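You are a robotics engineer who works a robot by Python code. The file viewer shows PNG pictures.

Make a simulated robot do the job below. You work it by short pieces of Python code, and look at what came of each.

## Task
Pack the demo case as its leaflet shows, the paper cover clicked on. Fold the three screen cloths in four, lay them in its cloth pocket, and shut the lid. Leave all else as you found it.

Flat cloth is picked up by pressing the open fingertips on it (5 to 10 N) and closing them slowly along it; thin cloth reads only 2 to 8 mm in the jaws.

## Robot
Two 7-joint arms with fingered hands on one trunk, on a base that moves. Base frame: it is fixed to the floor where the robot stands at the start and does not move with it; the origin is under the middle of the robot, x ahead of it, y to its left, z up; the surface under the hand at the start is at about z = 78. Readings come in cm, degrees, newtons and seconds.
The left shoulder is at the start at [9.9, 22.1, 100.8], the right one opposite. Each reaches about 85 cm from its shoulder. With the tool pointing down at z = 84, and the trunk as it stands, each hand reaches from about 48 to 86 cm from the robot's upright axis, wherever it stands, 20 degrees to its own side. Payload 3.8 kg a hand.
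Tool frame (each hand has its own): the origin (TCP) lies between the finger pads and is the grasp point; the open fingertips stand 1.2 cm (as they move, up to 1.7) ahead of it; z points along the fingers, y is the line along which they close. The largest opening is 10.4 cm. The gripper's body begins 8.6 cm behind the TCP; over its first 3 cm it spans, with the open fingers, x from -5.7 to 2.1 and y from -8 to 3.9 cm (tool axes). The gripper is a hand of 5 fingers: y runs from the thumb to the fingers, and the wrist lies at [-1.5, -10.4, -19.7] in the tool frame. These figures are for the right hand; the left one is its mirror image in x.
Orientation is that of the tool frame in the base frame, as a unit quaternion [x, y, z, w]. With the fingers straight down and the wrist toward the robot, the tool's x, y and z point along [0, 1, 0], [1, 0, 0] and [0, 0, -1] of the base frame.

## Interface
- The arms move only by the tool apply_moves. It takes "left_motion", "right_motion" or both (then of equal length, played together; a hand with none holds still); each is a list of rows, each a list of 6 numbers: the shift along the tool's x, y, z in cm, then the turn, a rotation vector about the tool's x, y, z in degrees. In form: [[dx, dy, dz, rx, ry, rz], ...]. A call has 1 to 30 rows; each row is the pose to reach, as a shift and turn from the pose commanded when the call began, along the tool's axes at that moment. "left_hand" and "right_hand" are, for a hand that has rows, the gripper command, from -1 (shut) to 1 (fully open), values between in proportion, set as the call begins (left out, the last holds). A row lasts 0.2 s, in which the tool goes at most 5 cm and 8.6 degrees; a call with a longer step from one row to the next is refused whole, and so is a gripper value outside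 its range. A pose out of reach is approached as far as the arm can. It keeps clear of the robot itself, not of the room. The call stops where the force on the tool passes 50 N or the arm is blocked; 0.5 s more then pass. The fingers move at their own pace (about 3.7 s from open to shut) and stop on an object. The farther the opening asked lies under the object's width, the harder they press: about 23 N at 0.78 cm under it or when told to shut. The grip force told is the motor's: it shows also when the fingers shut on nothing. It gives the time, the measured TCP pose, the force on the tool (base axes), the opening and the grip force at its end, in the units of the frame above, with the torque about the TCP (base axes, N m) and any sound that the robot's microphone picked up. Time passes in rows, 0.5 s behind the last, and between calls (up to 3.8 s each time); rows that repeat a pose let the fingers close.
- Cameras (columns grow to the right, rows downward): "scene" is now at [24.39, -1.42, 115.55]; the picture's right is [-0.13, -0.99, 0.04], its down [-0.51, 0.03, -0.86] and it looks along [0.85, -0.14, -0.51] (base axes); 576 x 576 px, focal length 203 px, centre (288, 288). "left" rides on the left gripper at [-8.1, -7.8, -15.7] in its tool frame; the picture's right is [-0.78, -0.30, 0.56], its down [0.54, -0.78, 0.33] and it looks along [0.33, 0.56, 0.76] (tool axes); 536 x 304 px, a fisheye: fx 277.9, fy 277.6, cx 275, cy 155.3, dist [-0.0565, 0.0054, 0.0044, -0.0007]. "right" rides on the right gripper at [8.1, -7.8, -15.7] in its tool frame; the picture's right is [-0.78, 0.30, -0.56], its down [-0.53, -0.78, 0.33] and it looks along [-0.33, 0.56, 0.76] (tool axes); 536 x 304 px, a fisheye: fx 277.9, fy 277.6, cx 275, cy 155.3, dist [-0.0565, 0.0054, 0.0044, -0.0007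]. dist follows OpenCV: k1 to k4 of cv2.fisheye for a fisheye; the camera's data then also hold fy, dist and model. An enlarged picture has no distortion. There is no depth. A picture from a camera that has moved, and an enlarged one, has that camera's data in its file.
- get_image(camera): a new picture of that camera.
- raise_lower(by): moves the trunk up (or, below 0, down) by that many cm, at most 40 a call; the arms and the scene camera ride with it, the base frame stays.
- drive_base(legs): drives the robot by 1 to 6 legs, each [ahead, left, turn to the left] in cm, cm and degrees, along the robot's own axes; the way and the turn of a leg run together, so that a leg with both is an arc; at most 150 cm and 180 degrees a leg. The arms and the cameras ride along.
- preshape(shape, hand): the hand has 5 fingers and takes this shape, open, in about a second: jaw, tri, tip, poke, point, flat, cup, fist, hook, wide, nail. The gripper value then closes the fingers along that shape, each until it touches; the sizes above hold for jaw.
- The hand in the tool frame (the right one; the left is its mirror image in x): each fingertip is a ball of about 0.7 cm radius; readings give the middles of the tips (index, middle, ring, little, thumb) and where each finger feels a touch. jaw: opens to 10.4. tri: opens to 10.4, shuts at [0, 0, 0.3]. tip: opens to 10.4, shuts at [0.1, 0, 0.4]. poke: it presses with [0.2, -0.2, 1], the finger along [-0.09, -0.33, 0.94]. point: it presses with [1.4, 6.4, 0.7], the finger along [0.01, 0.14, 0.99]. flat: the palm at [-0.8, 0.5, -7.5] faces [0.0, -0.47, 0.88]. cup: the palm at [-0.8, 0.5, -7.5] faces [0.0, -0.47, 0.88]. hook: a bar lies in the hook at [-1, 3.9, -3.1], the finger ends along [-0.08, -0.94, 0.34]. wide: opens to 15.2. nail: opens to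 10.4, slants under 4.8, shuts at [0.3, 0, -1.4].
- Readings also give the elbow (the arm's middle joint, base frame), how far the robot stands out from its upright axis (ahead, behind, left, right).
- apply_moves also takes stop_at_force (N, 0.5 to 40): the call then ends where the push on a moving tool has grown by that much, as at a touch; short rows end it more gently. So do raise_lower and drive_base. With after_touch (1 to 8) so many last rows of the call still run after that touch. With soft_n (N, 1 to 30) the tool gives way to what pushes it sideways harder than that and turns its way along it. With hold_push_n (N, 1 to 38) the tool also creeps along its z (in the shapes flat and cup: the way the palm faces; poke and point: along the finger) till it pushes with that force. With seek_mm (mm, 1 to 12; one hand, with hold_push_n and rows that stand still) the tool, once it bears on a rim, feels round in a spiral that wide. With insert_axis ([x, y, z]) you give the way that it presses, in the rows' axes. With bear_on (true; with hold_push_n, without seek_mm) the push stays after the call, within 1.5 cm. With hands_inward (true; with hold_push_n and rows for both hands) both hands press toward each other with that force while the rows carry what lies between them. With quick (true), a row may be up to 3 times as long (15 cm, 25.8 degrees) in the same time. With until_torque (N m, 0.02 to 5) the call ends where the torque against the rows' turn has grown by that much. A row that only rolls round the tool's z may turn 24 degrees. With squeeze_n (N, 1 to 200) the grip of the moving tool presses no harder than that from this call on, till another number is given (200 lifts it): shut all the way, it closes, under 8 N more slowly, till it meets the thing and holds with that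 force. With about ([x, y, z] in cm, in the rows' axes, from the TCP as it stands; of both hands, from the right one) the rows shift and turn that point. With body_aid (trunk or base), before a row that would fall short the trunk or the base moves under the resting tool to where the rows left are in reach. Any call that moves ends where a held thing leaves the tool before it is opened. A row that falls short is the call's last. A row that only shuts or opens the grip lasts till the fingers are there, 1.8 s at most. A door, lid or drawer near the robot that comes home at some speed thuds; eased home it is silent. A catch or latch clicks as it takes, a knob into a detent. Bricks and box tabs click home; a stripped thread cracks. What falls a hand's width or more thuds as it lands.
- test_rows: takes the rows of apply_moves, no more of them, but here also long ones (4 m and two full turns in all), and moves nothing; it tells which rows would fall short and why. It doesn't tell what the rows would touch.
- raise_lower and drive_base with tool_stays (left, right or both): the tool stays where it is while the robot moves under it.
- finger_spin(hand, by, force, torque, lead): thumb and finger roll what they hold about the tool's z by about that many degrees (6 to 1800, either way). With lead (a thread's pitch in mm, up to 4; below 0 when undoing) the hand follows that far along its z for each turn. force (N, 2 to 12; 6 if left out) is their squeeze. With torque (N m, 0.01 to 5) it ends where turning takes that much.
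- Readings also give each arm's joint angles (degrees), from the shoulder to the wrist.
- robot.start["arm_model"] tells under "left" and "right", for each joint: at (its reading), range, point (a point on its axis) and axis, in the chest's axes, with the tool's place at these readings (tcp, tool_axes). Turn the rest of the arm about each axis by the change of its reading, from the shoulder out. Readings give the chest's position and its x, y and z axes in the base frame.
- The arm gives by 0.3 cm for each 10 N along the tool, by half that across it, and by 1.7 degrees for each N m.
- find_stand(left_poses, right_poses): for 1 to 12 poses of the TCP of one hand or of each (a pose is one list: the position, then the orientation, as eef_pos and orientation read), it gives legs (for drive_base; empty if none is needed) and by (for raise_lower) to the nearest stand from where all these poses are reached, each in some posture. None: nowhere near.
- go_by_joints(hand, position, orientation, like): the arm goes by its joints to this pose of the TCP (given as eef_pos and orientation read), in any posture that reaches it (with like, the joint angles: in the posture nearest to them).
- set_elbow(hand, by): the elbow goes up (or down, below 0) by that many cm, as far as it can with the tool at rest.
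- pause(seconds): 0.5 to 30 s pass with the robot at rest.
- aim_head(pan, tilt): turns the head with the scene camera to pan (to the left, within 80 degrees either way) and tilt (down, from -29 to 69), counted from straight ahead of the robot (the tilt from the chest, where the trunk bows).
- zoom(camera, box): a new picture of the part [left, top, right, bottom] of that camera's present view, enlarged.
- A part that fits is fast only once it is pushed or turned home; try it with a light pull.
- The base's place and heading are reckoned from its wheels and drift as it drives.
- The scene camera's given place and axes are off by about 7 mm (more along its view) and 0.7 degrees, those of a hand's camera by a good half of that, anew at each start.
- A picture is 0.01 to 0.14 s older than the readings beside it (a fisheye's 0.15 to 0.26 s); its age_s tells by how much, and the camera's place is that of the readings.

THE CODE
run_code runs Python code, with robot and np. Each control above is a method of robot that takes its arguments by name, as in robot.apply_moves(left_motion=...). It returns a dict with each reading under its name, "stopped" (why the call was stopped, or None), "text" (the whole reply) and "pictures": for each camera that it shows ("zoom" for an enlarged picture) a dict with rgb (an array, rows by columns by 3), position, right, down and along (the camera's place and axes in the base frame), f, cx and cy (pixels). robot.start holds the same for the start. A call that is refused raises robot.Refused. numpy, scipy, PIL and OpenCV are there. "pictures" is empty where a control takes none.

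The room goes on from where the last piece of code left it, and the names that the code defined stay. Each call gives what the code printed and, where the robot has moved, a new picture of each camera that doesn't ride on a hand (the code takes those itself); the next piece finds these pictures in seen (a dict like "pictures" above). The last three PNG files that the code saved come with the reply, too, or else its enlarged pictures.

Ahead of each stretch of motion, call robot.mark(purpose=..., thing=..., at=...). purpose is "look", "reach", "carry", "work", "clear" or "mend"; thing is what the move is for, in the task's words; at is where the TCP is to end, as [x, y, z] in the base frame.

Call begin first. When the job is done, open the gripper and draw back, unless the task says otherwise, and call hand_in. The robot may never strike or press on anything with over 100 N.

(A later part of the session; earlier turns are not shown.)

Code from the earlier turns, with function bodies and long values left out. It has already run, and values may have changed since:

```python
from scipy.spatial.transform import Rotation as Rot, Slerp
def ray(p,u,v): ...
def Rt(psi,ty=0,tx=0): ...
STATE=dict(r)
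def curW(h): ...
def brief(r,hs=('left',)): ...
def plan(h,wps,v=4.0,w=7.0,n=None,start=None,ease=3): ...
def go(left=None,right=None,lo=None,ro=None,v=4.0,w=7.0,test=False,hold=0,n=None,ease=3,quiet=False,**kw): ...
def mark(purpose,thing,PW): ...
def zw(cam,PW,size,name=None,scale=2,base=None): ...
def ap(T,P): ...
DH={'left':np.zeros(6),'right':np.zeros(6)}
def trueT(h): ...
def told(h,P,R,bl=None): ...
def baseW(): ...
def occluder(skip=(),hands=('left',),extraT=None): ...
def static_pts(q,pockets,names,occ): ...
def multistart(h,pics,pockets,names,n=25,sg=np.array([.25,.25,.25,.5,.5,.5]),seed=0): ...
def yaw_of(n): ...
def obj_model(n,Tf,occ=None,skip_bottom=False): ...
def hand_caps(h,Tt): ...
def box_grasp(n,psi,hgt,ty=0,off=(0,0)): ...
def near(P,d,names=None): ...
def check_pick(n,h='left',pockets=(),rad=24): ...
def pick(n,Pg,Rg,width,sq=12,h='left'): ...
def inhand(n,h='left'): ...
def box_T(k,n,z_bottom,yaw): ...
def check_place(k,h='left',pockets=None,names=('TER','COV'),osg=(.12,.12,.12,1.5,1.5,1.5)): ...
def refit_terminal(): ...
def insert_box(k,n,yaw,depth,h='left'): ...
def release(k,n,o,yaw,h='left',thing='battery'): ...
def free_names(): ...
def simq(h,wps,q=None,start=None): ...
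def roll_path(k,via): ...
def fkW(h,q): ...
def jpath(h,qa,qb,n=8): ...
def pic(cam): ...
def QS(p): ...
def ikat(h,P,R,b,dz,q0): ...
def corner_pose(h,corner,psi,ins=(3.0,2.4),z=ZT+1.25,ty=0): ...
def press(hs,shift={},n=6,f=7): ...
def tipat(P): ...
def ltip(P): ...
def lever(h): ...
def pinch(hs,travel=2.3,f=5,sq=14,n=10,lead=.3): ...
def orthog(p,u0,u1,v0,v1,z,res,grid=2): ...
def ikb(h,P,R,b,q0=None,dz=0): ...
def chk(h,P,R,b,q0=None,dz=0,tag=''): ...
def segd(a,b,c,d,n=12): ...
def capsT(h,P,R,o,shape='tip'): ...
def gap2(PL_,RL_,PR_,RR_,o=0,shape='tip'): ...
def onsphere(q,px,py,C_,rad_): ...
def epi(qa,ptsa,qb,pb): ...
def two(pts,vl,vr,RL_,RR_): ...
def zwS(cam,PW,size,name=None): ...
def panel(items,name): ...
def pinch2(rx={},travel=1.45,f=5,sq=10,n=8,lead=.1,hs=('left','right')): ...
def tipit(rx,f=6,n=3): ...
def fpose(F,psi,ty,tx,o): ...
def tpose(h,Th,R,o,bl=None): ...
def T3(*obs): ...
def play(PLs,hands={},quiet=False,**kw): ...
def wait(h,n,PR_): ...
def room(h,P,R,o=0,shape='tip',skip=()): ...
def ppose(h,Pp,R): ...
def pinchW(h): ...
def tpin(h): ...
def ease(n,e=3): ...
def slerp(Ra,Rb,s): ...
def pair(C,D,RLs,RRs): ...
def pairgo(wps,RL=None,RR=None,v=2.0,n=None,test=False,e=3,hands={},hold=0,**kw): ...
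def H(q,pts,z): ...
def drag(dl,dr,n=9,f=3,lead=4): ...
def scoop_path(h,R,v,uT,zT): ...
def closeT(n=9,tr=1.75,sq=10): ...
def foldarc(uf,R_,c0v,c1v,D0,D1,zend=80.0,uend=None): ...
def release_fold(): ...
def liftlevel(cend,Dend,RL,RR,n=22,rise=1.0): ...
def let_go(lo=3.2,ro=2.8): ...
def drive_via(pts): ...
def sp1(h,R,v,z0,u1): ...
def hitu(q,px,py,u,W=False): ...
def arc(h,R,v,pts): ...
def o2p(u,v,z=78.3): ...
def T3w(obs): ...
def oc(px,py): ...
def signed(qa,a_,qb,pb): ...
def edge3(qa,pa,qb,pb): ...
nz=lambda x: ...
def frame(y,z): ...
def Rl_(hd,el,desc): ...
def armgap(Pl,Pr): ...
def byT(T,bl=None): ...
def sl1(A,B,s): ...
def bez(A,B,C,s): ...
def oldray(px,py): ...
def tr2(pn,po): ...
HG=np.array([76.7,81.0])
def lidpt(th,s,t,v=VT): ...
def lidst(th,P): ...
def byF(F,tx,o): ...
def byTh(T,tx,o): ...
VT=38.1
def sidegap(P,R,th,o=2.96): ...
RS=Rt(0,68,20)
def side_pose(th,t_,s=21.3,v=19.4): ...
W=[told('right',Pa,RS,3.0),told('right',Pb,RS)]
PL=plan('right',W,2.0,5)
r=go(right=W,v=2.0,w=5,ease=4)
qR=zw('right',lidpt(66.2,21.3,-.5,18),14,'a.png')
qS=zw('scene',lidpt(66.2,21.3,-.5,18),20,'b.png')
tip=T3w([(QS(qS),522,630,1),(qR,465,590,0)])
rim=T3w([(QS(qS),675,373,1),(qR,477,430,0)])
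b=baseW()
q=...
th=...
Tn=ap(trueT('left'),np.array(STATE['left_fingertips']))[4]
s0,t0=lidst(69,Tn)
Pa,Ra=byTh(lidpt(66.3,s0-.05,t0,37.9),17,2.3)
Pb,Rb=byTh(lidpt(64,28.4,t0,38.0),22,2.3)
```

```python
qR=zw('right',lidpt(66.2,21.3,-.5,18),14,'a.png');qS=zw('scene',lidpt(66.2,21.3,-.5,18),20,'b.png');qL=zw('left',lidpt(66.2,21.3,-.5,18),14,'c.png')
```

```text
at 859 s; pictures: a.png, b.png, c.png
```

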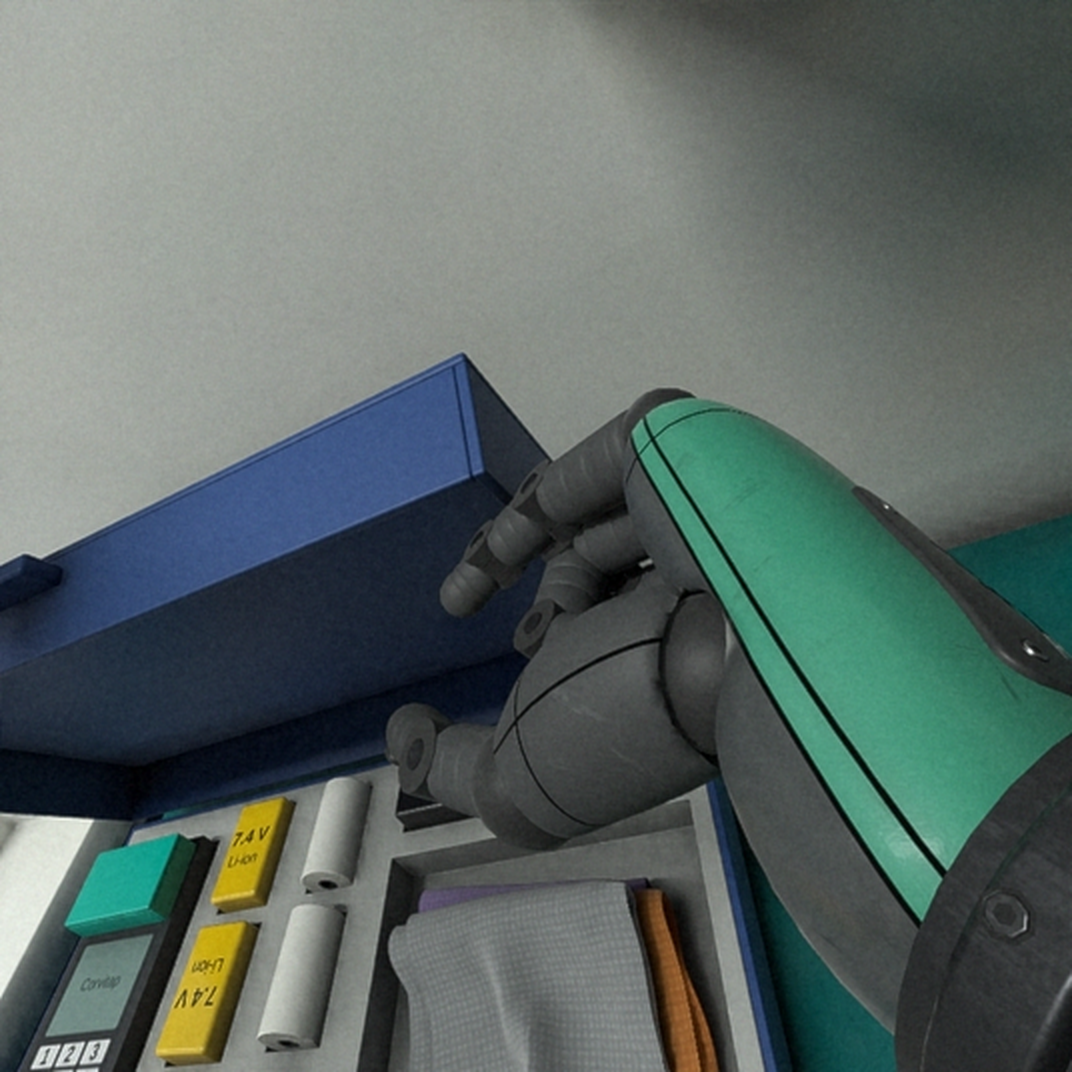

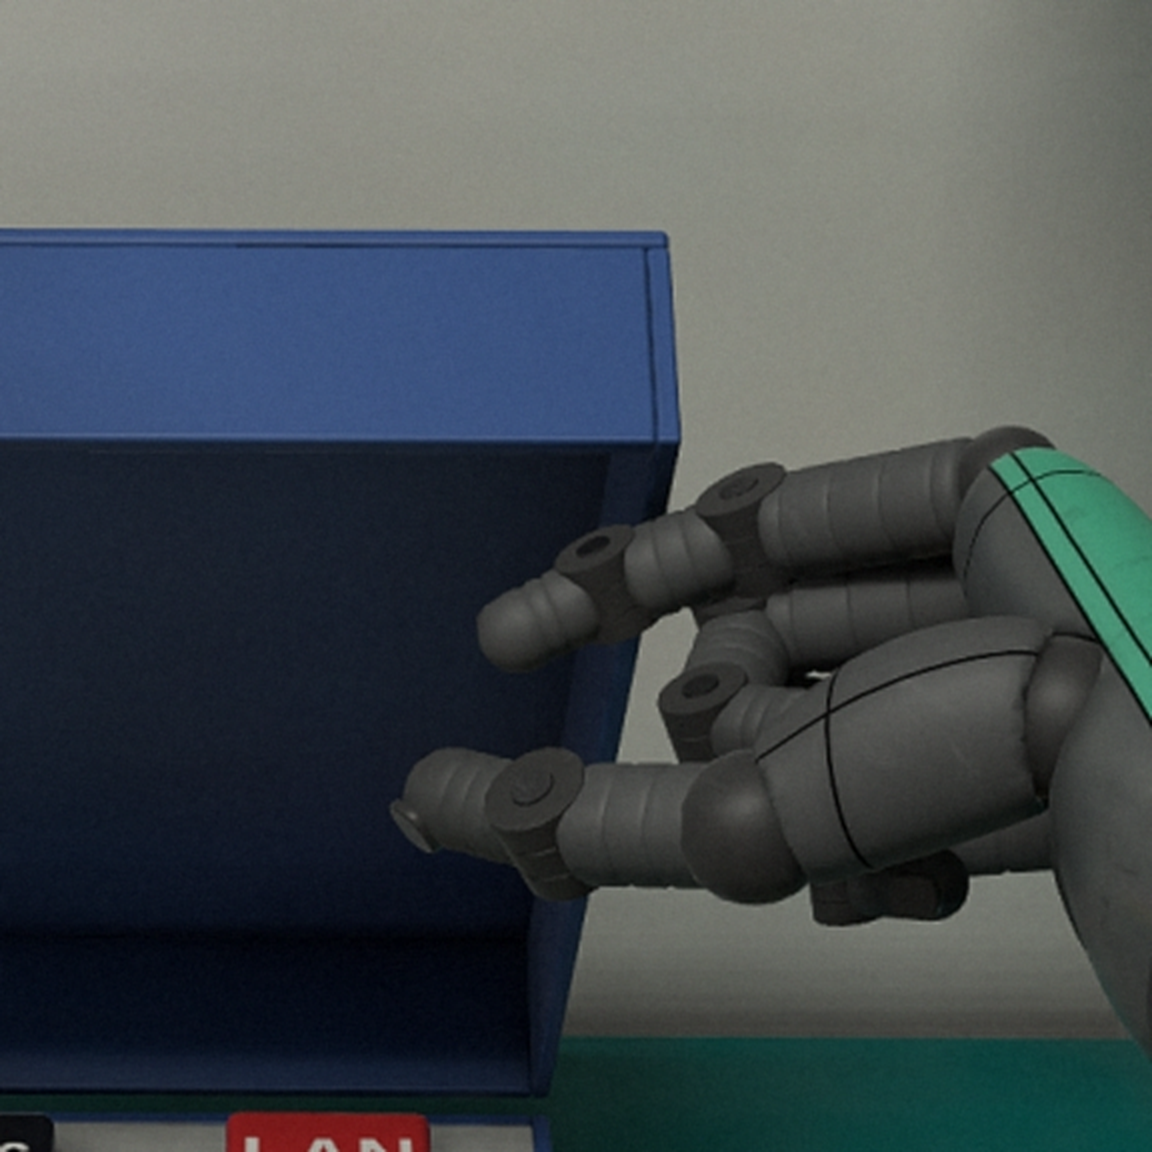

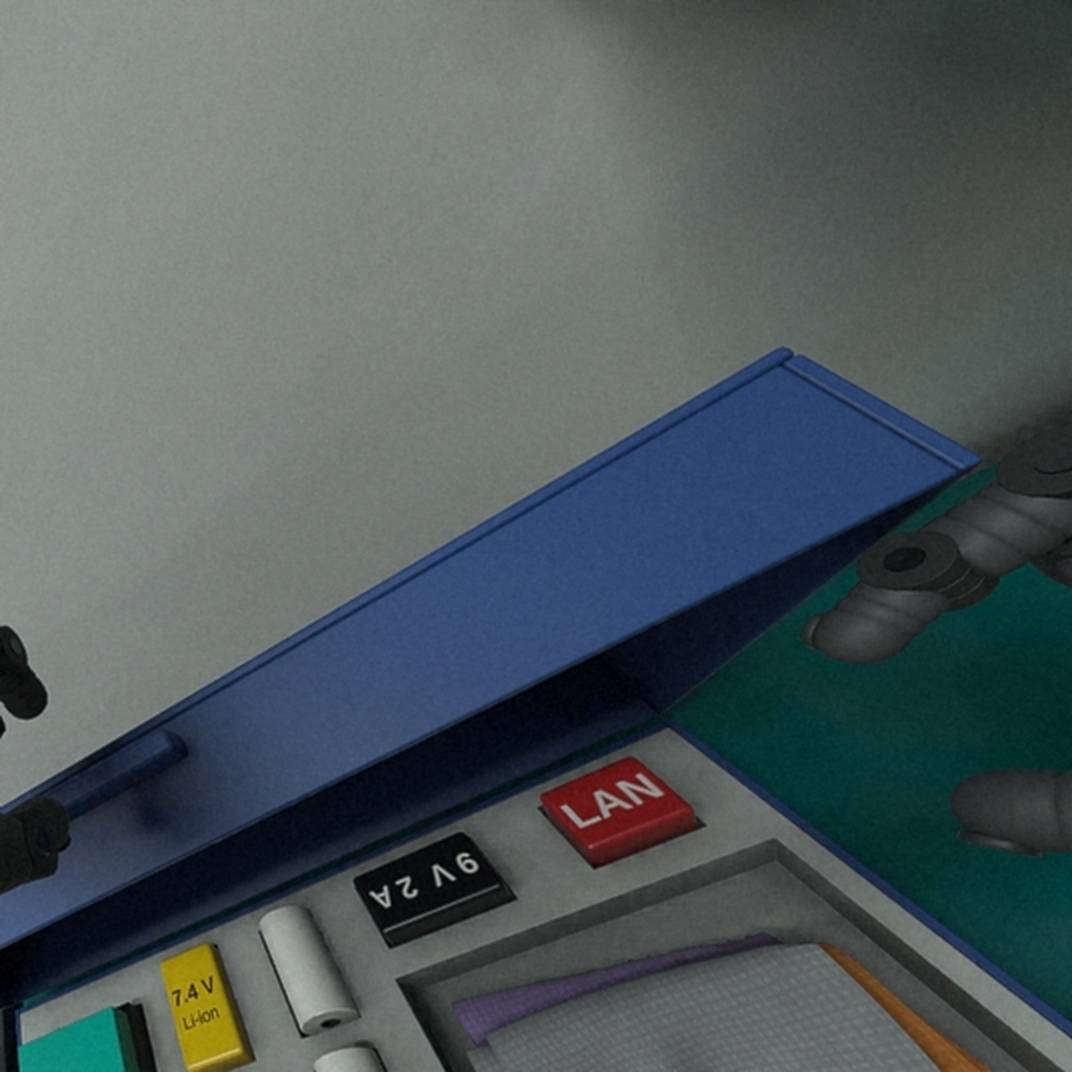

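```python
W=[told('right',side_pose(t_,-1.7),RS,0.8) for t_ in (61,56,51)]+[told('right',side_pose(46,-1.7),RS)]
mark('work','lid',side_pose(46,-1.7))
r=go(right=W,v=1.0,ease=3)
qS=zw('scene',[64,36,92],55,'a.png');qR=zw('right',lidpt(46,21.3,-.5,18),14,'b.png')
```

```text
t 861.0 stopped: None []
  right W [58.35 19.78 94.72] F [0.2, 0.4, 0.0] T [0.03, -0.03, 0.01] open 2.96 grip 0.0 elbow [12.73 -7.63 90.5 ] q [14.8, 22.0, -19.4, 110.7, 32.6, -31.7, 63.9]
at 861 s; pictures: scene, a.png, b.png
```

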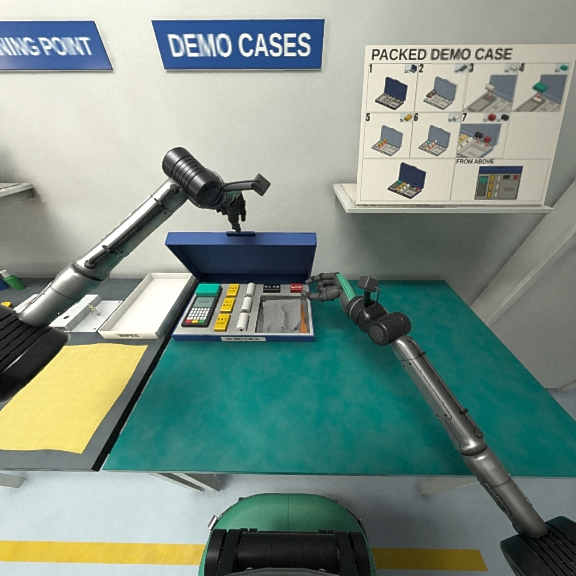

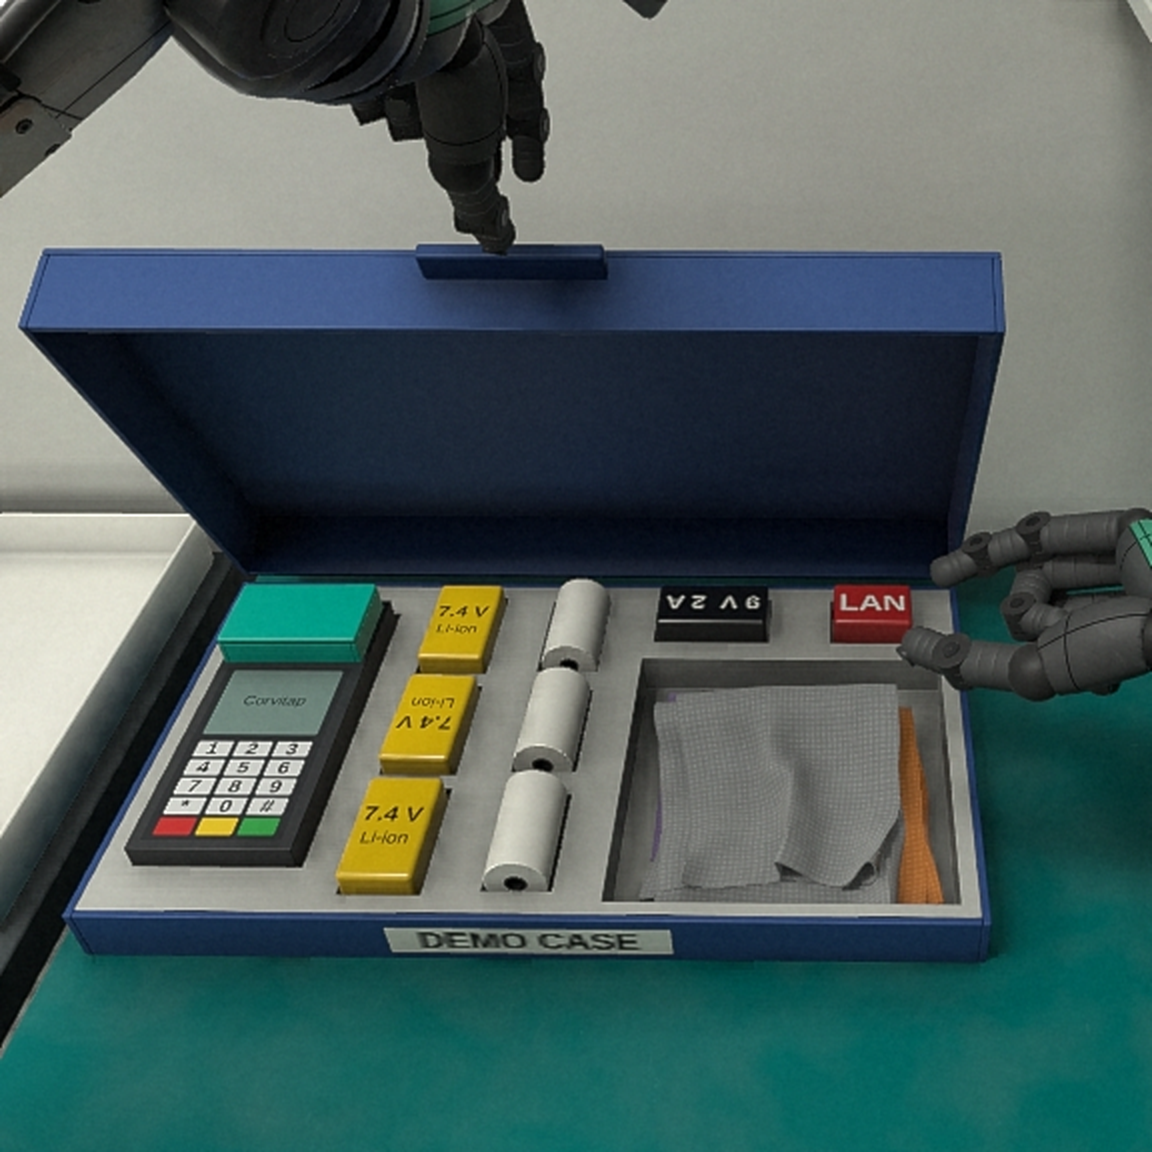

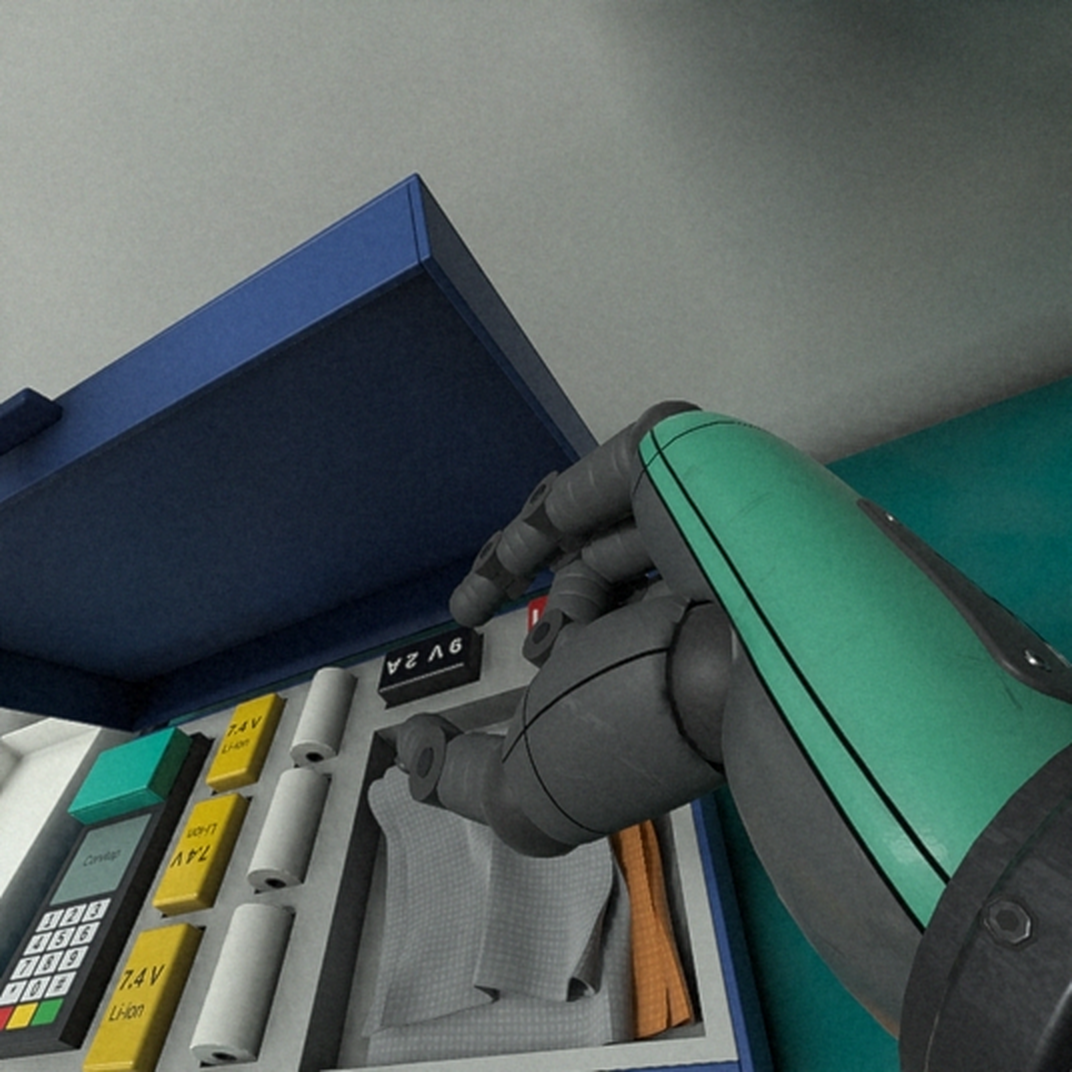

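```python
rim=T3w([(QS(qS),1005,333,1),(qR,427,262,0)]);top=T3w([(QS(qS),1001,253,1),(qR,416,174,0)])
TH=np.degrees(np.arctan2(rim[2]-HG[1],HG[0]-rim[0]));print(TH,lidst(TH,rim),lidst(TH,top))
print([lidst(TH,p) for p in ap(trueT('left'),np.array(STATE['left_fingertips']))[[0,1,4]]])
ARC=[(TH,25.3,1.6,22),(58,25.3,1.7,24.5),(50,25.3,1.8,28),(42,25.3,1.85,32.5),(35,25.3,1.85,36.5),(27,25.3,1.85,41.5),(20,25.3,1.85,46.5),(10,25.3,1.85,53),(0,25.3,1.85,60)]
q=None;b=baseW()
for th,s,t_,tx in ARC:
    P,R=byTh(lidpt(th,s,t_,VT),tx,2.3);q=chk('left',P,R,b,q,tag='%.0f'%th);print('     finger',lidst(th,P+R@[0,1.9,.4]),room('left',P,R,2.3,'tri'))
PL=go(left=[told('left',*byTh(lidpt(th,s,t_,VT),tx,2.3),0.5) for th,s,t_,tx in ARC],v=1.2,w=3,test=True)
```

```text
[ 66.52  17.35 102.76] [np.float64(0.09), np.float64(0.09)]
[ 70.44  17.31 104.52] [np.float64(0.07), np.float64(0.07)]
64.93312722979203 [24.02  0.  ] [23.95  4.3 ]
[array([27.82,  5.88]), array([27.8 ,  5.91]), array([28.18,  2.11])]
65 l [ 69.1  38.1 105.6] [ 74.  35. -56.  94.  28. -70.  49.] err 0.00 m 45 elb [ 30.  61. 109.] wr [ 52.  40. 120.] d 47
     finger [25.    5.36] (7.1, 9, [78.8, 39.2, 105.0])
58 l [ 66.3  38.1 104.4] [ 73.  41. -60. 103.  25. -70.  57.] err 0.00 m 41 elb [ 28.  64. 109.] wr [ 49.  40. 118.] d 43
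     finger [24.71  5.42] (9.7, 7, [78.7, 37.2, 104.0])
50 l [ 63.3  38.1 102.7] [ 68.  46. -61. 112.  18. -70.  63.] err 0.00 m 32 elb [ 26.  66. 108.] wr [ 45.  40. 115.] d 40
     finger [24.42  5.47] (12.6, 9, [78.5, 39.2, 102.0])
42 l [ 60.6  38.1 100.6] [ 59.  48. -59. 120.   7. -69.  67.] err 0.01 m 24 elb [ 24.  67. 105.] wr [ 41.  40. 112.] d 36
     finger [24.2   5.46] (15.2, 9, [78.2, 39.2, 99.5])
35 l [58.4 38.1 98.4] [ 47.  49. -54. 124.  -4. -68.  69.] err 0.01 m 20 elb [ 21.  67. 102.] wr [ 38.  40. 108.] d 34
     finger [24.01  5.39] (13.2, 5, [57.0, 38.0, 82.8])
27 l [56.2 38.1 95.6] [ 32.  47. -48. 127. -20. -63.  70.] err 0.01 m 17 elb [17. 66. 98.] wr [ 35.  40. 103.] d 33
     finger [23.83  5.32] (10.3, 5, [55.0, 38.0, 82.8])
20 l [54.6 38.1 93. ] [ 17.  42. -42. 126. -36. -56.  73.] err 0.01 m 18 elb [12. 65. 95.] wr [33. 40. 99.] d 34
     finger [23.71  5.27] (7.6, 5, [54.2, 38.0, 82.8])
10 l [53.  38.1 88.9] [  5.  37. -38. 121. -59. -47.  84.] err 0.00 m 23 elb [ 7. 63. 93.] wr [31. 40. 92.] d 36
     finger [23.5   5.16] (3.9, 5, [54.2, 38.0, 82.8])
0 l [52.1 38.1 84.6] [  3.  35. -42. 110. -83. -48. 106.] err 0.01 m 34 elb [ 7. 62. 92.] wr [30. 40. 85.] d 40
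     finger [23.33  5.06] (1.2, 5, [52.5, 38.0, 81.0])
28 rows: every row is in reach
left
at 861 s; pictures: scene
```

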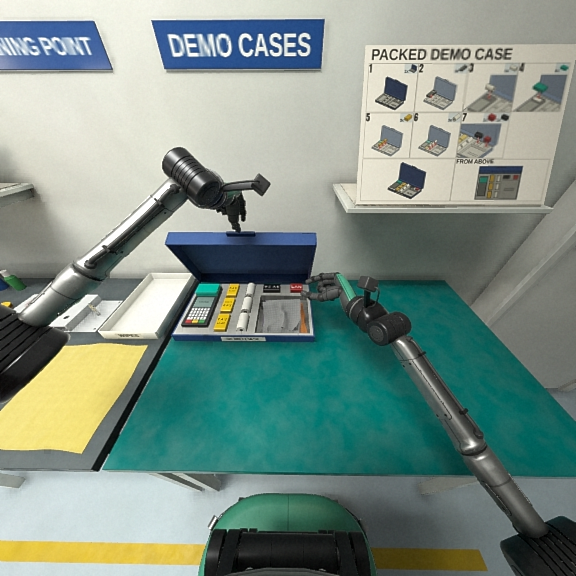

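```python
Pa,Ra=byTh(lidpt(TH,27.0,1.55,VT),22,2.3);Pb,Rb=byTh(lidpt(TH,25.35,1.55,VT),22,2.3)
mark('reach','lid',Pb)
r=go(left=[told('left',Pa,Ra,0.4),told('left',Pb,Rb)],v=0.5,w=2,ease=2,stop_at_force=4)
print([lidst(TH,p) for p in ap(trueT('left'),np.array(STATE['left_fingertips']))[[0,1,4]]])
qL=zw('left',lidpt(TH,25,3),9,'a.png');qR=zw('right',lidpt(TH,25,3),12,'b.png');qS=zw('scene',lidpt(TH,25,3),14,'c.png')
```

```text
t 862.9 stopped: None []
  left W [ 68.9   38.02 105.3 ] F [-0.4, -0.1, 0.3] T [0.0, 0.0, 0.01] open 2.36 grip 0.1 elbow [ 29.69  60.05 106.7 ] q [68.4, 31.7, -48.2, 94.4, 23.8, -73.1, 44.6]
[array([25.03,  5.32]), array([25.01,  5.35]), array([25.39,  1.56])]
at 863 s; pictures: scene, a.png, b.png, c.png
```

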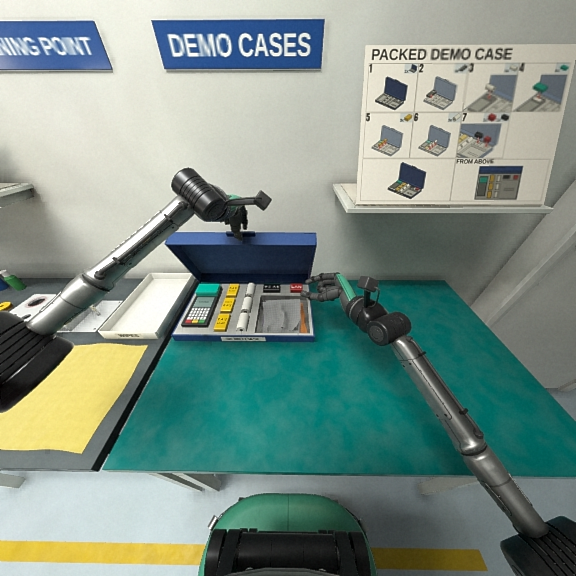

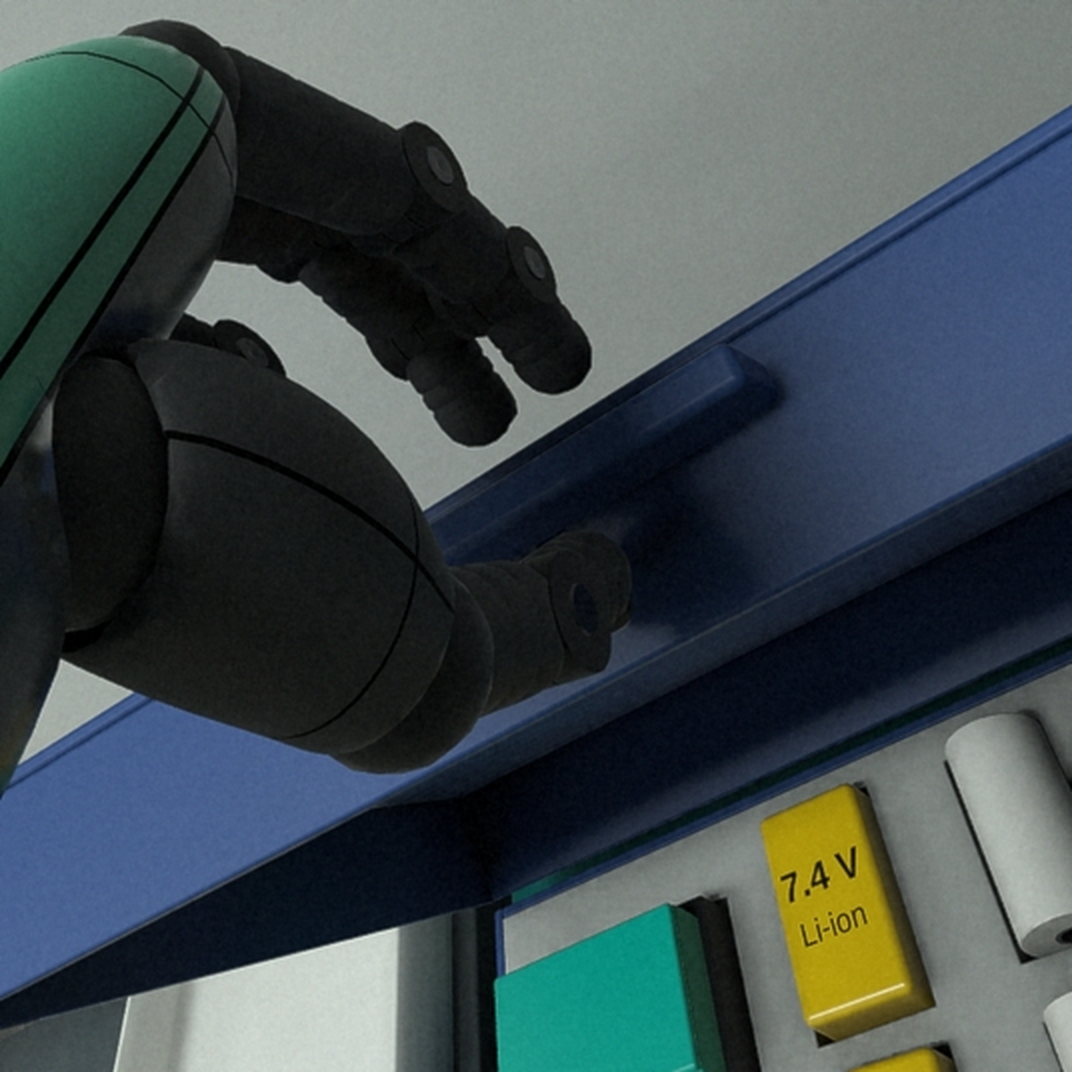

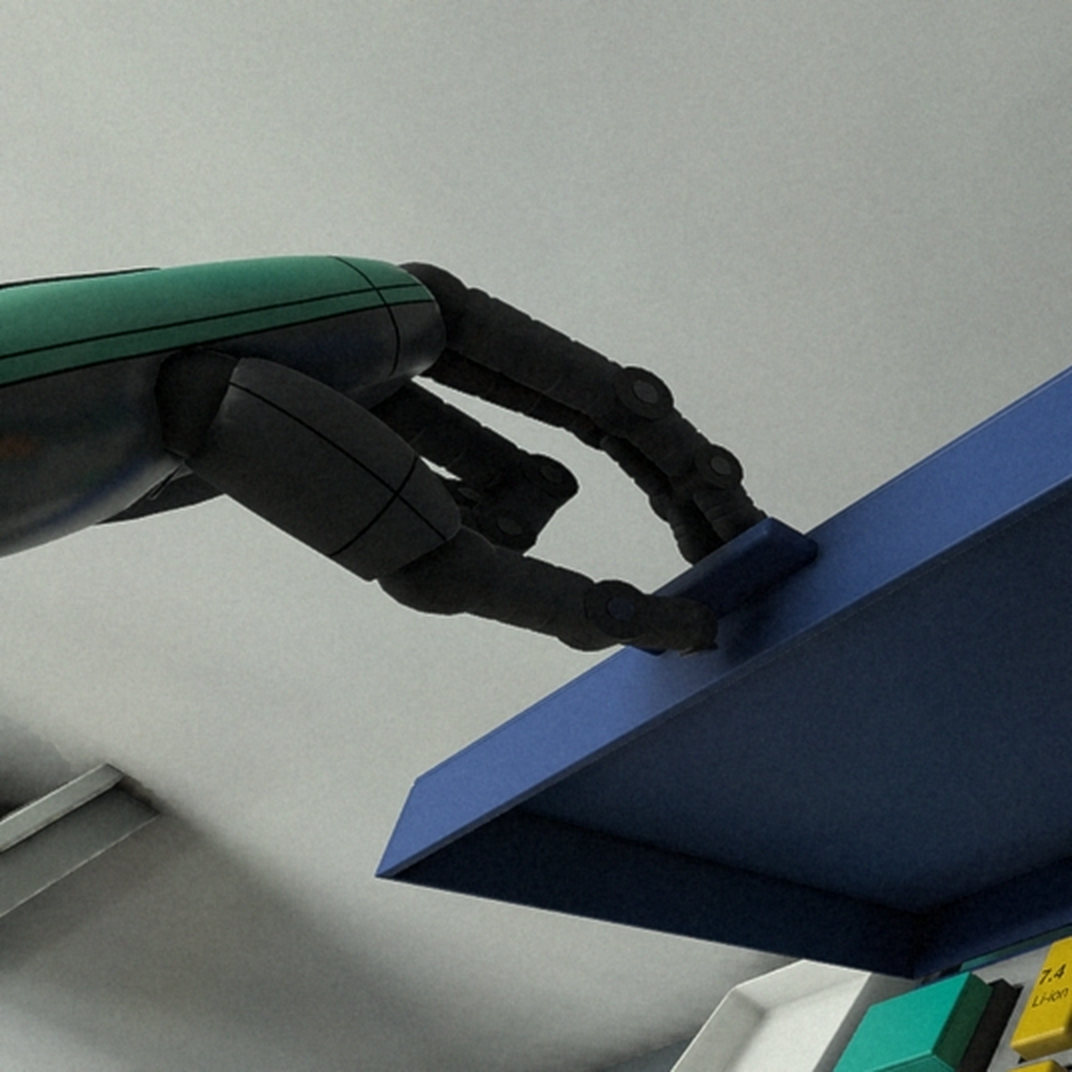

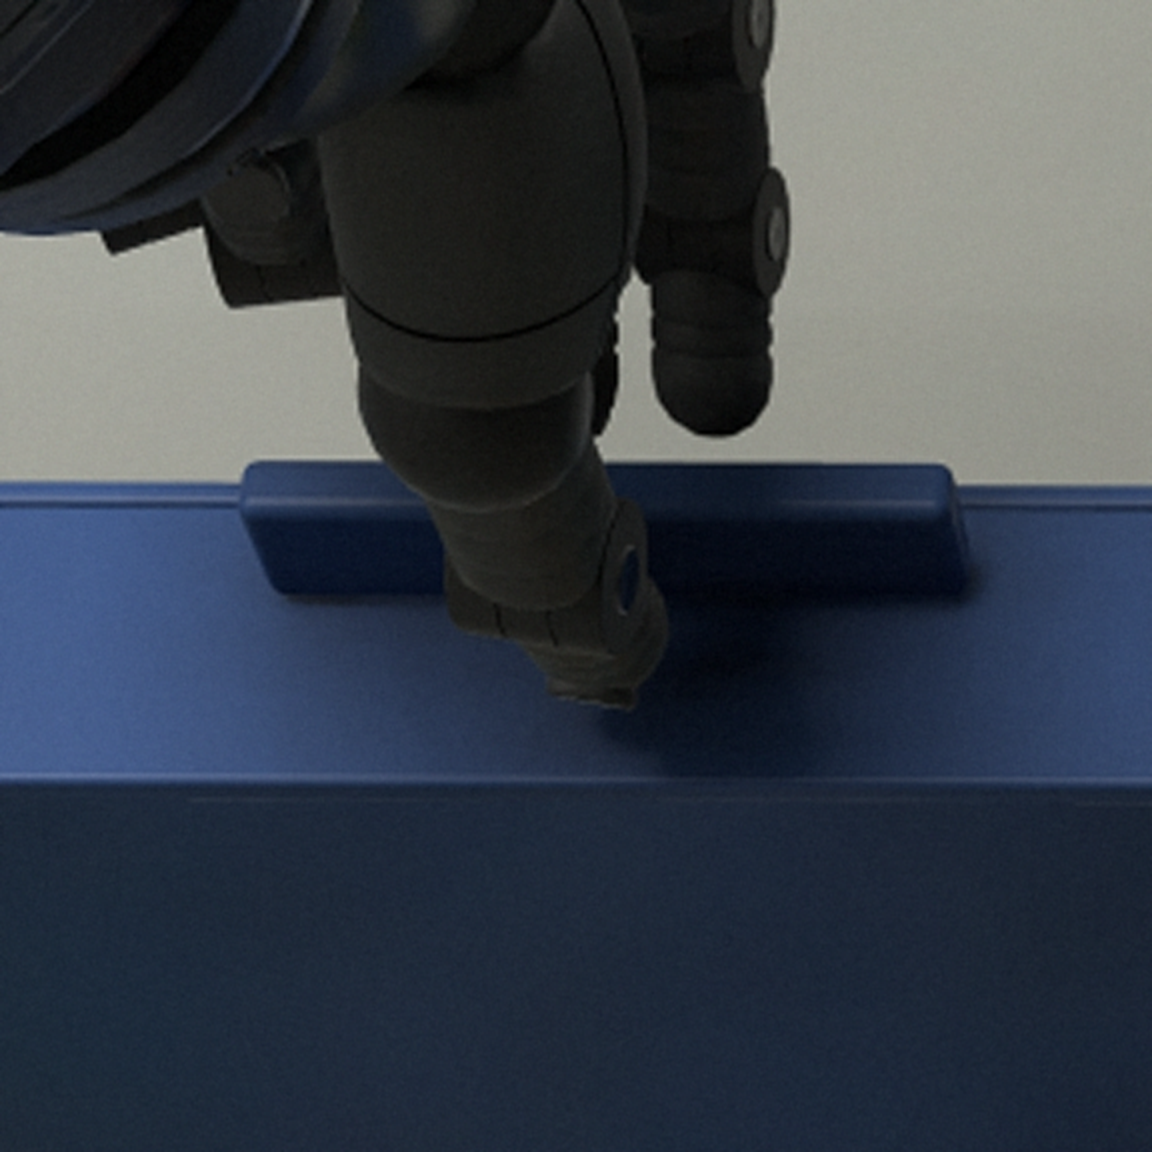

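```python
AT=np.array(ARC)[::-1]
def lpose(th,s=25.2,dt=0):
    return byTh(lidpt(th,s,np.interp(th,AT[:,0],AT[:,2])+dt,VT),np.interp(th,AT[:,0],AT[:,3]),2.3)
N=21;k=np.arange(N)+.5;pr=np.minimum(1,np.minimum((k+.5)/6,(N-k+.5)/4));fr=np.cumsum(pr)/pr.sum()
ths=TH+(22-TH)*fr;thr=46+(16-46)*np.clip((fr-.12)/.88,0,1)
print(ths.round(1),(ths-thr).round(1))
L=[told('left',*lpose(t_,s)) for t_,s in zip(ths,np.interp(ths,[55,TH],[25.2,25.35]))];Rr=[told('right',side_pose(t_,-1.7),RS) for t_ in thr]
PLs={'left':(np.array([a[0] for a in L]),np.array([a[1] for a in L])),'right':(np.array([a[0] for a in Rr]),np.array([a[1] for a in Rr]))}
print(min(gap2(*lpose(a),side_pose(b_,-1.7),RS,3)[0] for a,b_ in zip(ths,thr)))
mark('work','lid',lpose(22)[0])
r=play(PLs)
print([lidst(22,p) for p in ap(trueT('left'),np.array(STATE['left_fingertips']))[[0,1,4]]])
qL=zw('left',lidpt(22,25,3),9,'a.png');qR=zw('right',lidpt(22,25,2),14,'b.png');qS=zw('scene',[58,36,86],55,'c.png')
```

```text
[64.5 63.7 62.4 60.7 58.6 56.1 53.6 51.  48.5 46.  43.5 40.9 38.4 35.9 33.4 30.8 28.3 25.8 23.9 22.6 22. ] [18.5 17.7 16.4 14.7 13.5 13.  12.5 12.  11.5 10.9 10.4  9.9  9.4  8.9  8.3  7.8  7.3  6.8  6.4  6.1  6. ]
12.8
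t 868.2 stopped: None [('left_touch', [[-0.4, 1.84, 1.24], [1.09, 1.91, 1.18], None, None, None])]
  left W [54.21 38.03 94.01] F [-16.6, -2.6, 8.8] T [0.02, -0.23, 0.0] open 2.24 grip 0.2 elbow [15.94 67.83 99.6 ] q [31.6, 51.1, -55.5, 127.6, -30.9, -62.9, 81.3]
  right W [53.47 19.77 84.82] F [0.1, 0.2, 0.0] T [0.03, -0.03, 0.01] open 2.96 grip 0.0 elbow [ 7.66 -9.23 90.32] q [4.4, 25.8, -23.9, 105.7, 35.0, -14.5, 58.5]
[array([24.71,  5.4 ]), array([24.65,  5.54]), array([26.21,  2.12])]
at 868 s; pictures: scene, a.png, b.png, c.png
```

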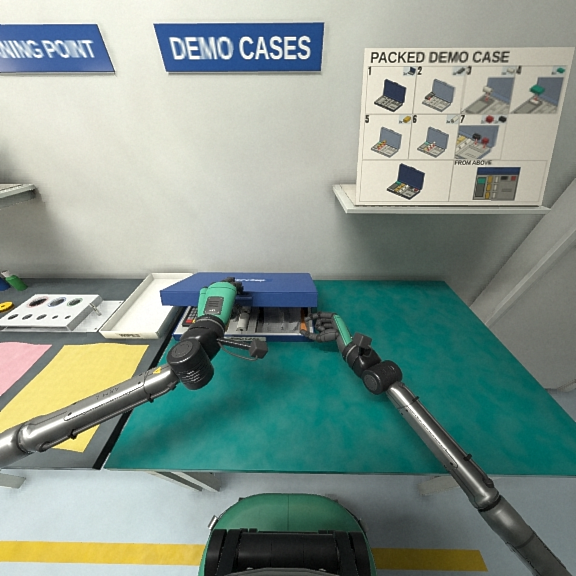

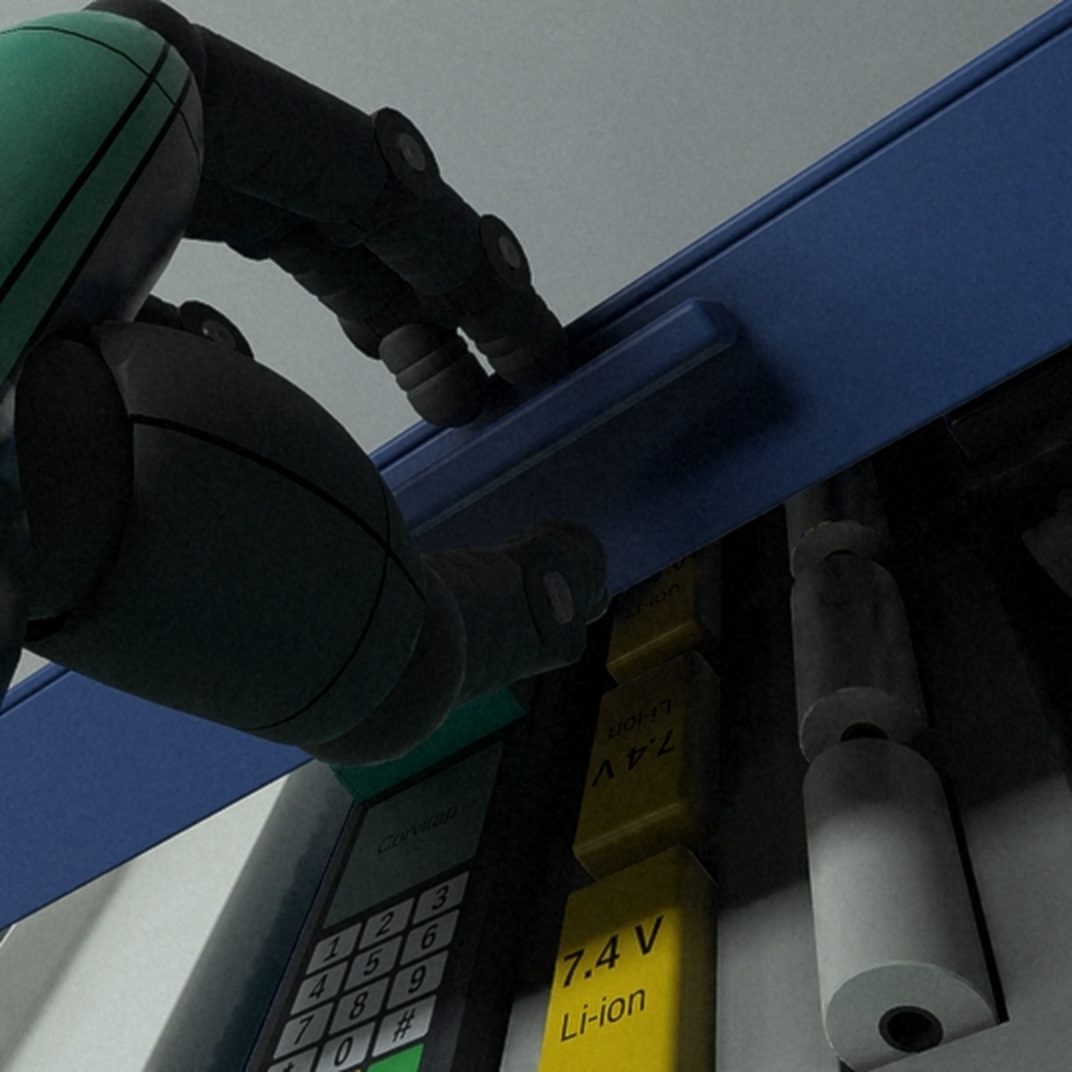

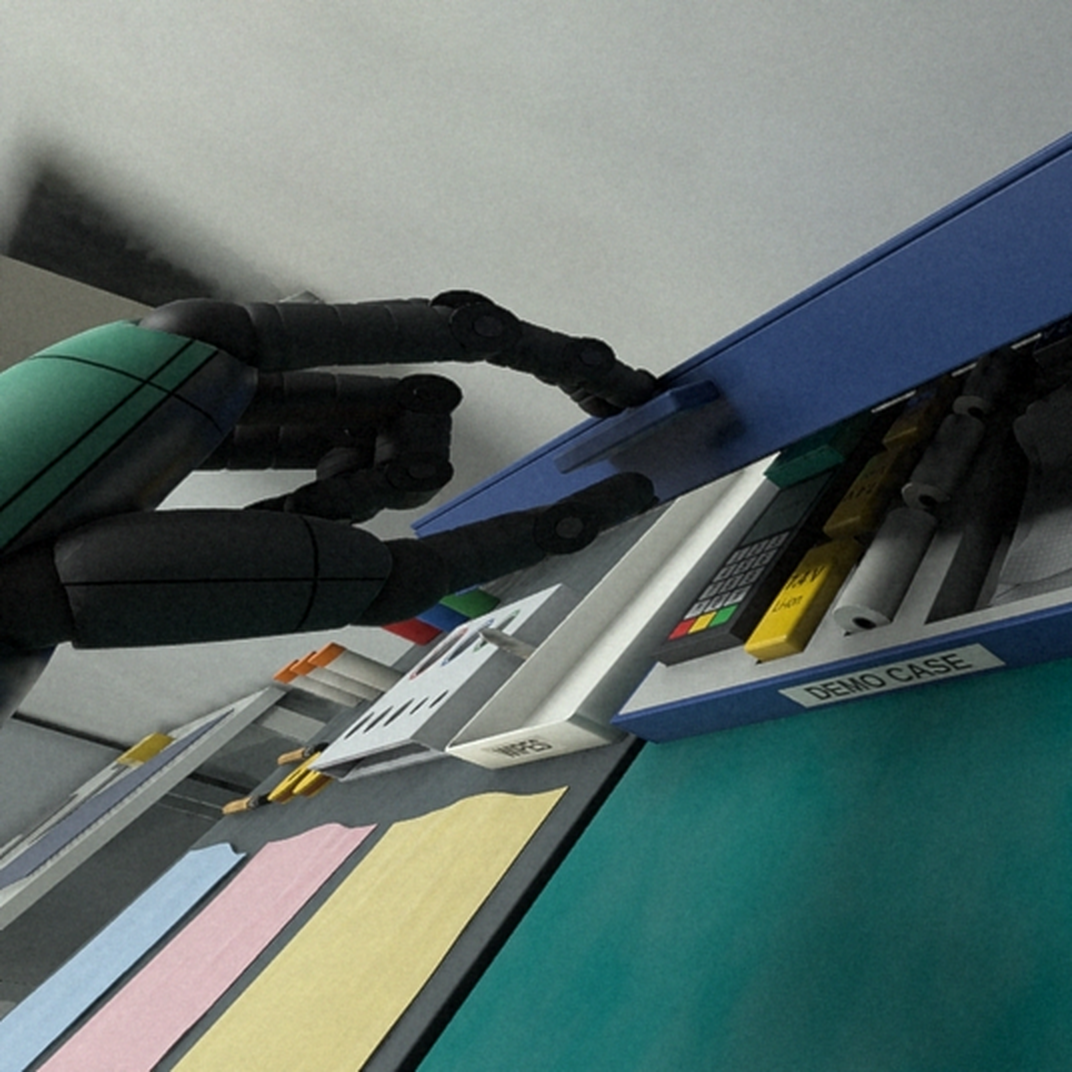

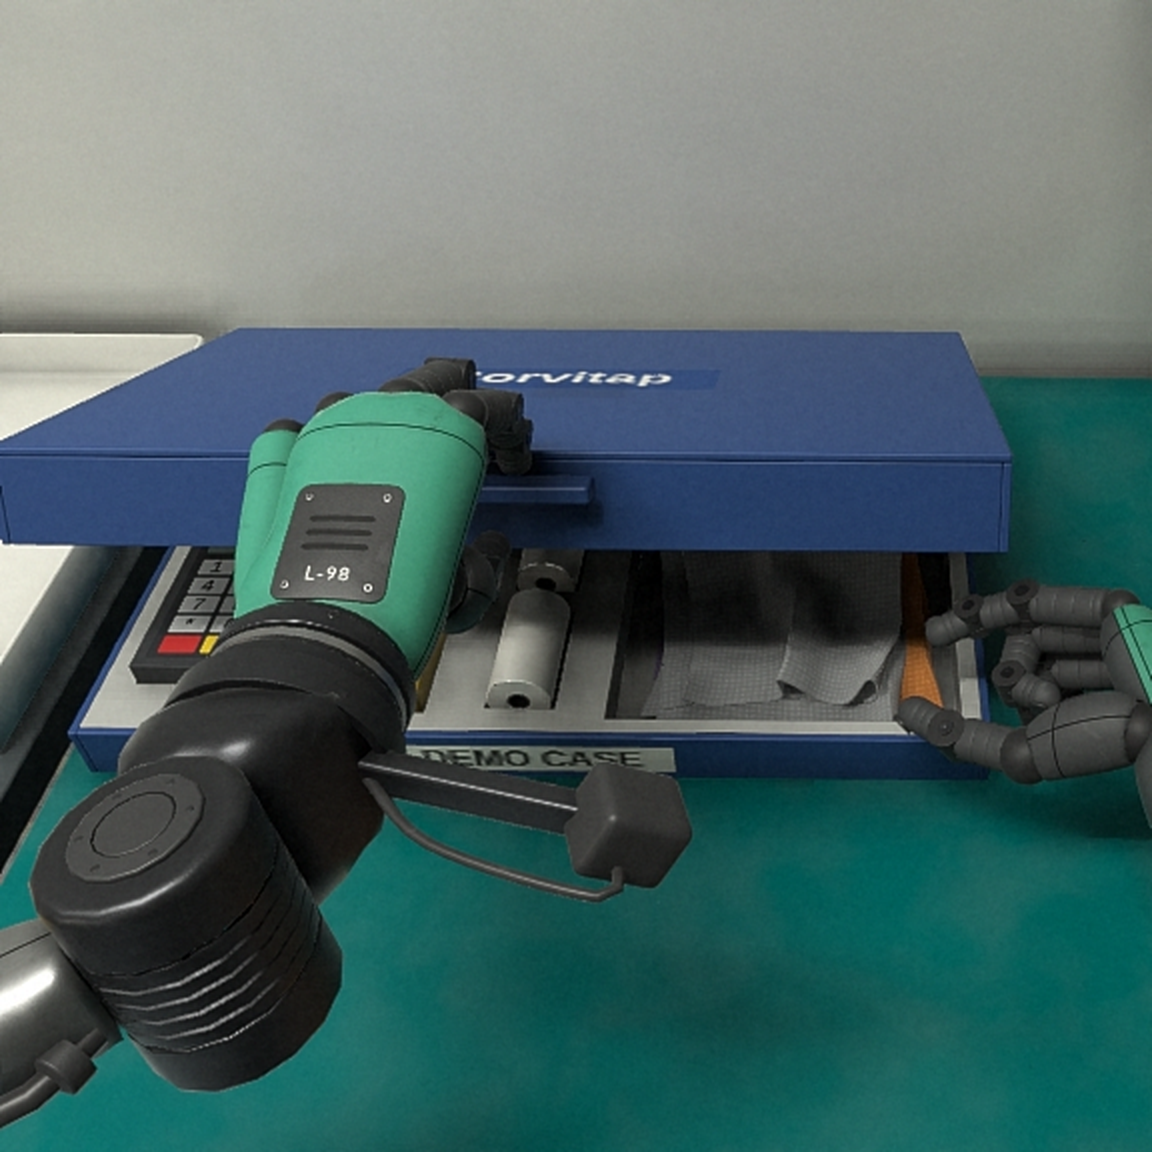

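```python
print(r['text'][:520])
q_=QS(qS)
def onv(q,px,py,v):
    o=q['position'];d=ray(q,px/2,py/2);return o+d*(v-o[1])/d[1]
tabR=T3w([(q_,593,487,1),(qL,727,322,0),(qR,690,394,0)])
a=np.degrees(np.arctan2(tabR[2]-HG[1],HG[0]-tabR[0]))-np.degrees(np.arctan2(3.2,25.5));print('lid',a,lidst(a,tabR))
Tt=trueT('left');ft=ap(Tt,np.array(STATE['left_fingertips']));cp=ap(Tt,np.array([[-0.4,1.84,1.24],[1.09,1.91,1.18]]))
print([lidst(a,p) for p in ft[[0,1,4]]],[lidst(a,p) for p in cp])
print(Rot.from_matrix(Rt(0,0,45).T@curW('left')[1]).as_rotvec(degrees=True), lpose(22)[0], curW('left')[0])
qL=zw('left',lidpt(a,24.5,4),5,'a.png');qR=zw('right',lidpt(a,24.5,3.5),7,'b.png');qS2=zw('scene',lidpt(a,24.5,3.5),12,'c.png')
```

```text
t: 868.2
left_eef_pos: [40.92, 51.95, 94.01]
left_orientation: [0.553, 0.737, 0.312, 0.234]
left_force: [-16.6, -2.6, 8.8]
left_ft_torque: [0.02, -0.23, 0.0]
left_opening: 2.24
left_finger_force: 0.2
left_shape: tri
left_fingertips: [[-0.84, 1.73, 0.42], [0.84, 1.88, 0.41], [2.43, -0.7, -5.51], [3.6, -0.78, -6.23], [0.02, -1.88, 0.26]]
left_touch: [[-0.4, 1.84, 1.24], [1.09, 1.91, 1.18], -, -, -]
left_joint angles: [31.6, 51.1, -55.5, 127.6, -30.9, -62.9, 81.3]
left_elbow: [-4.3, 69.5, 99.6]
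right_eef_pos: [45.45, 
[55.15 34.01 93.81] [np.float64(0.19), np.float64(0.19), np.float64(0.12)]
lid 23.58007894508217 [24.87  3.12]
[array([24.85,  4.71]), array([24.79,  4.86]), array([26.26,  1.39])] [array([24.04,  4.53]), array([24.06,  4.62])]
[-0.88 -0.32  0.33] [55.14 38.1  93.69] [54.21 38.03 94.01]
at 868 s; pictures: a.png, b.png, c.png
```

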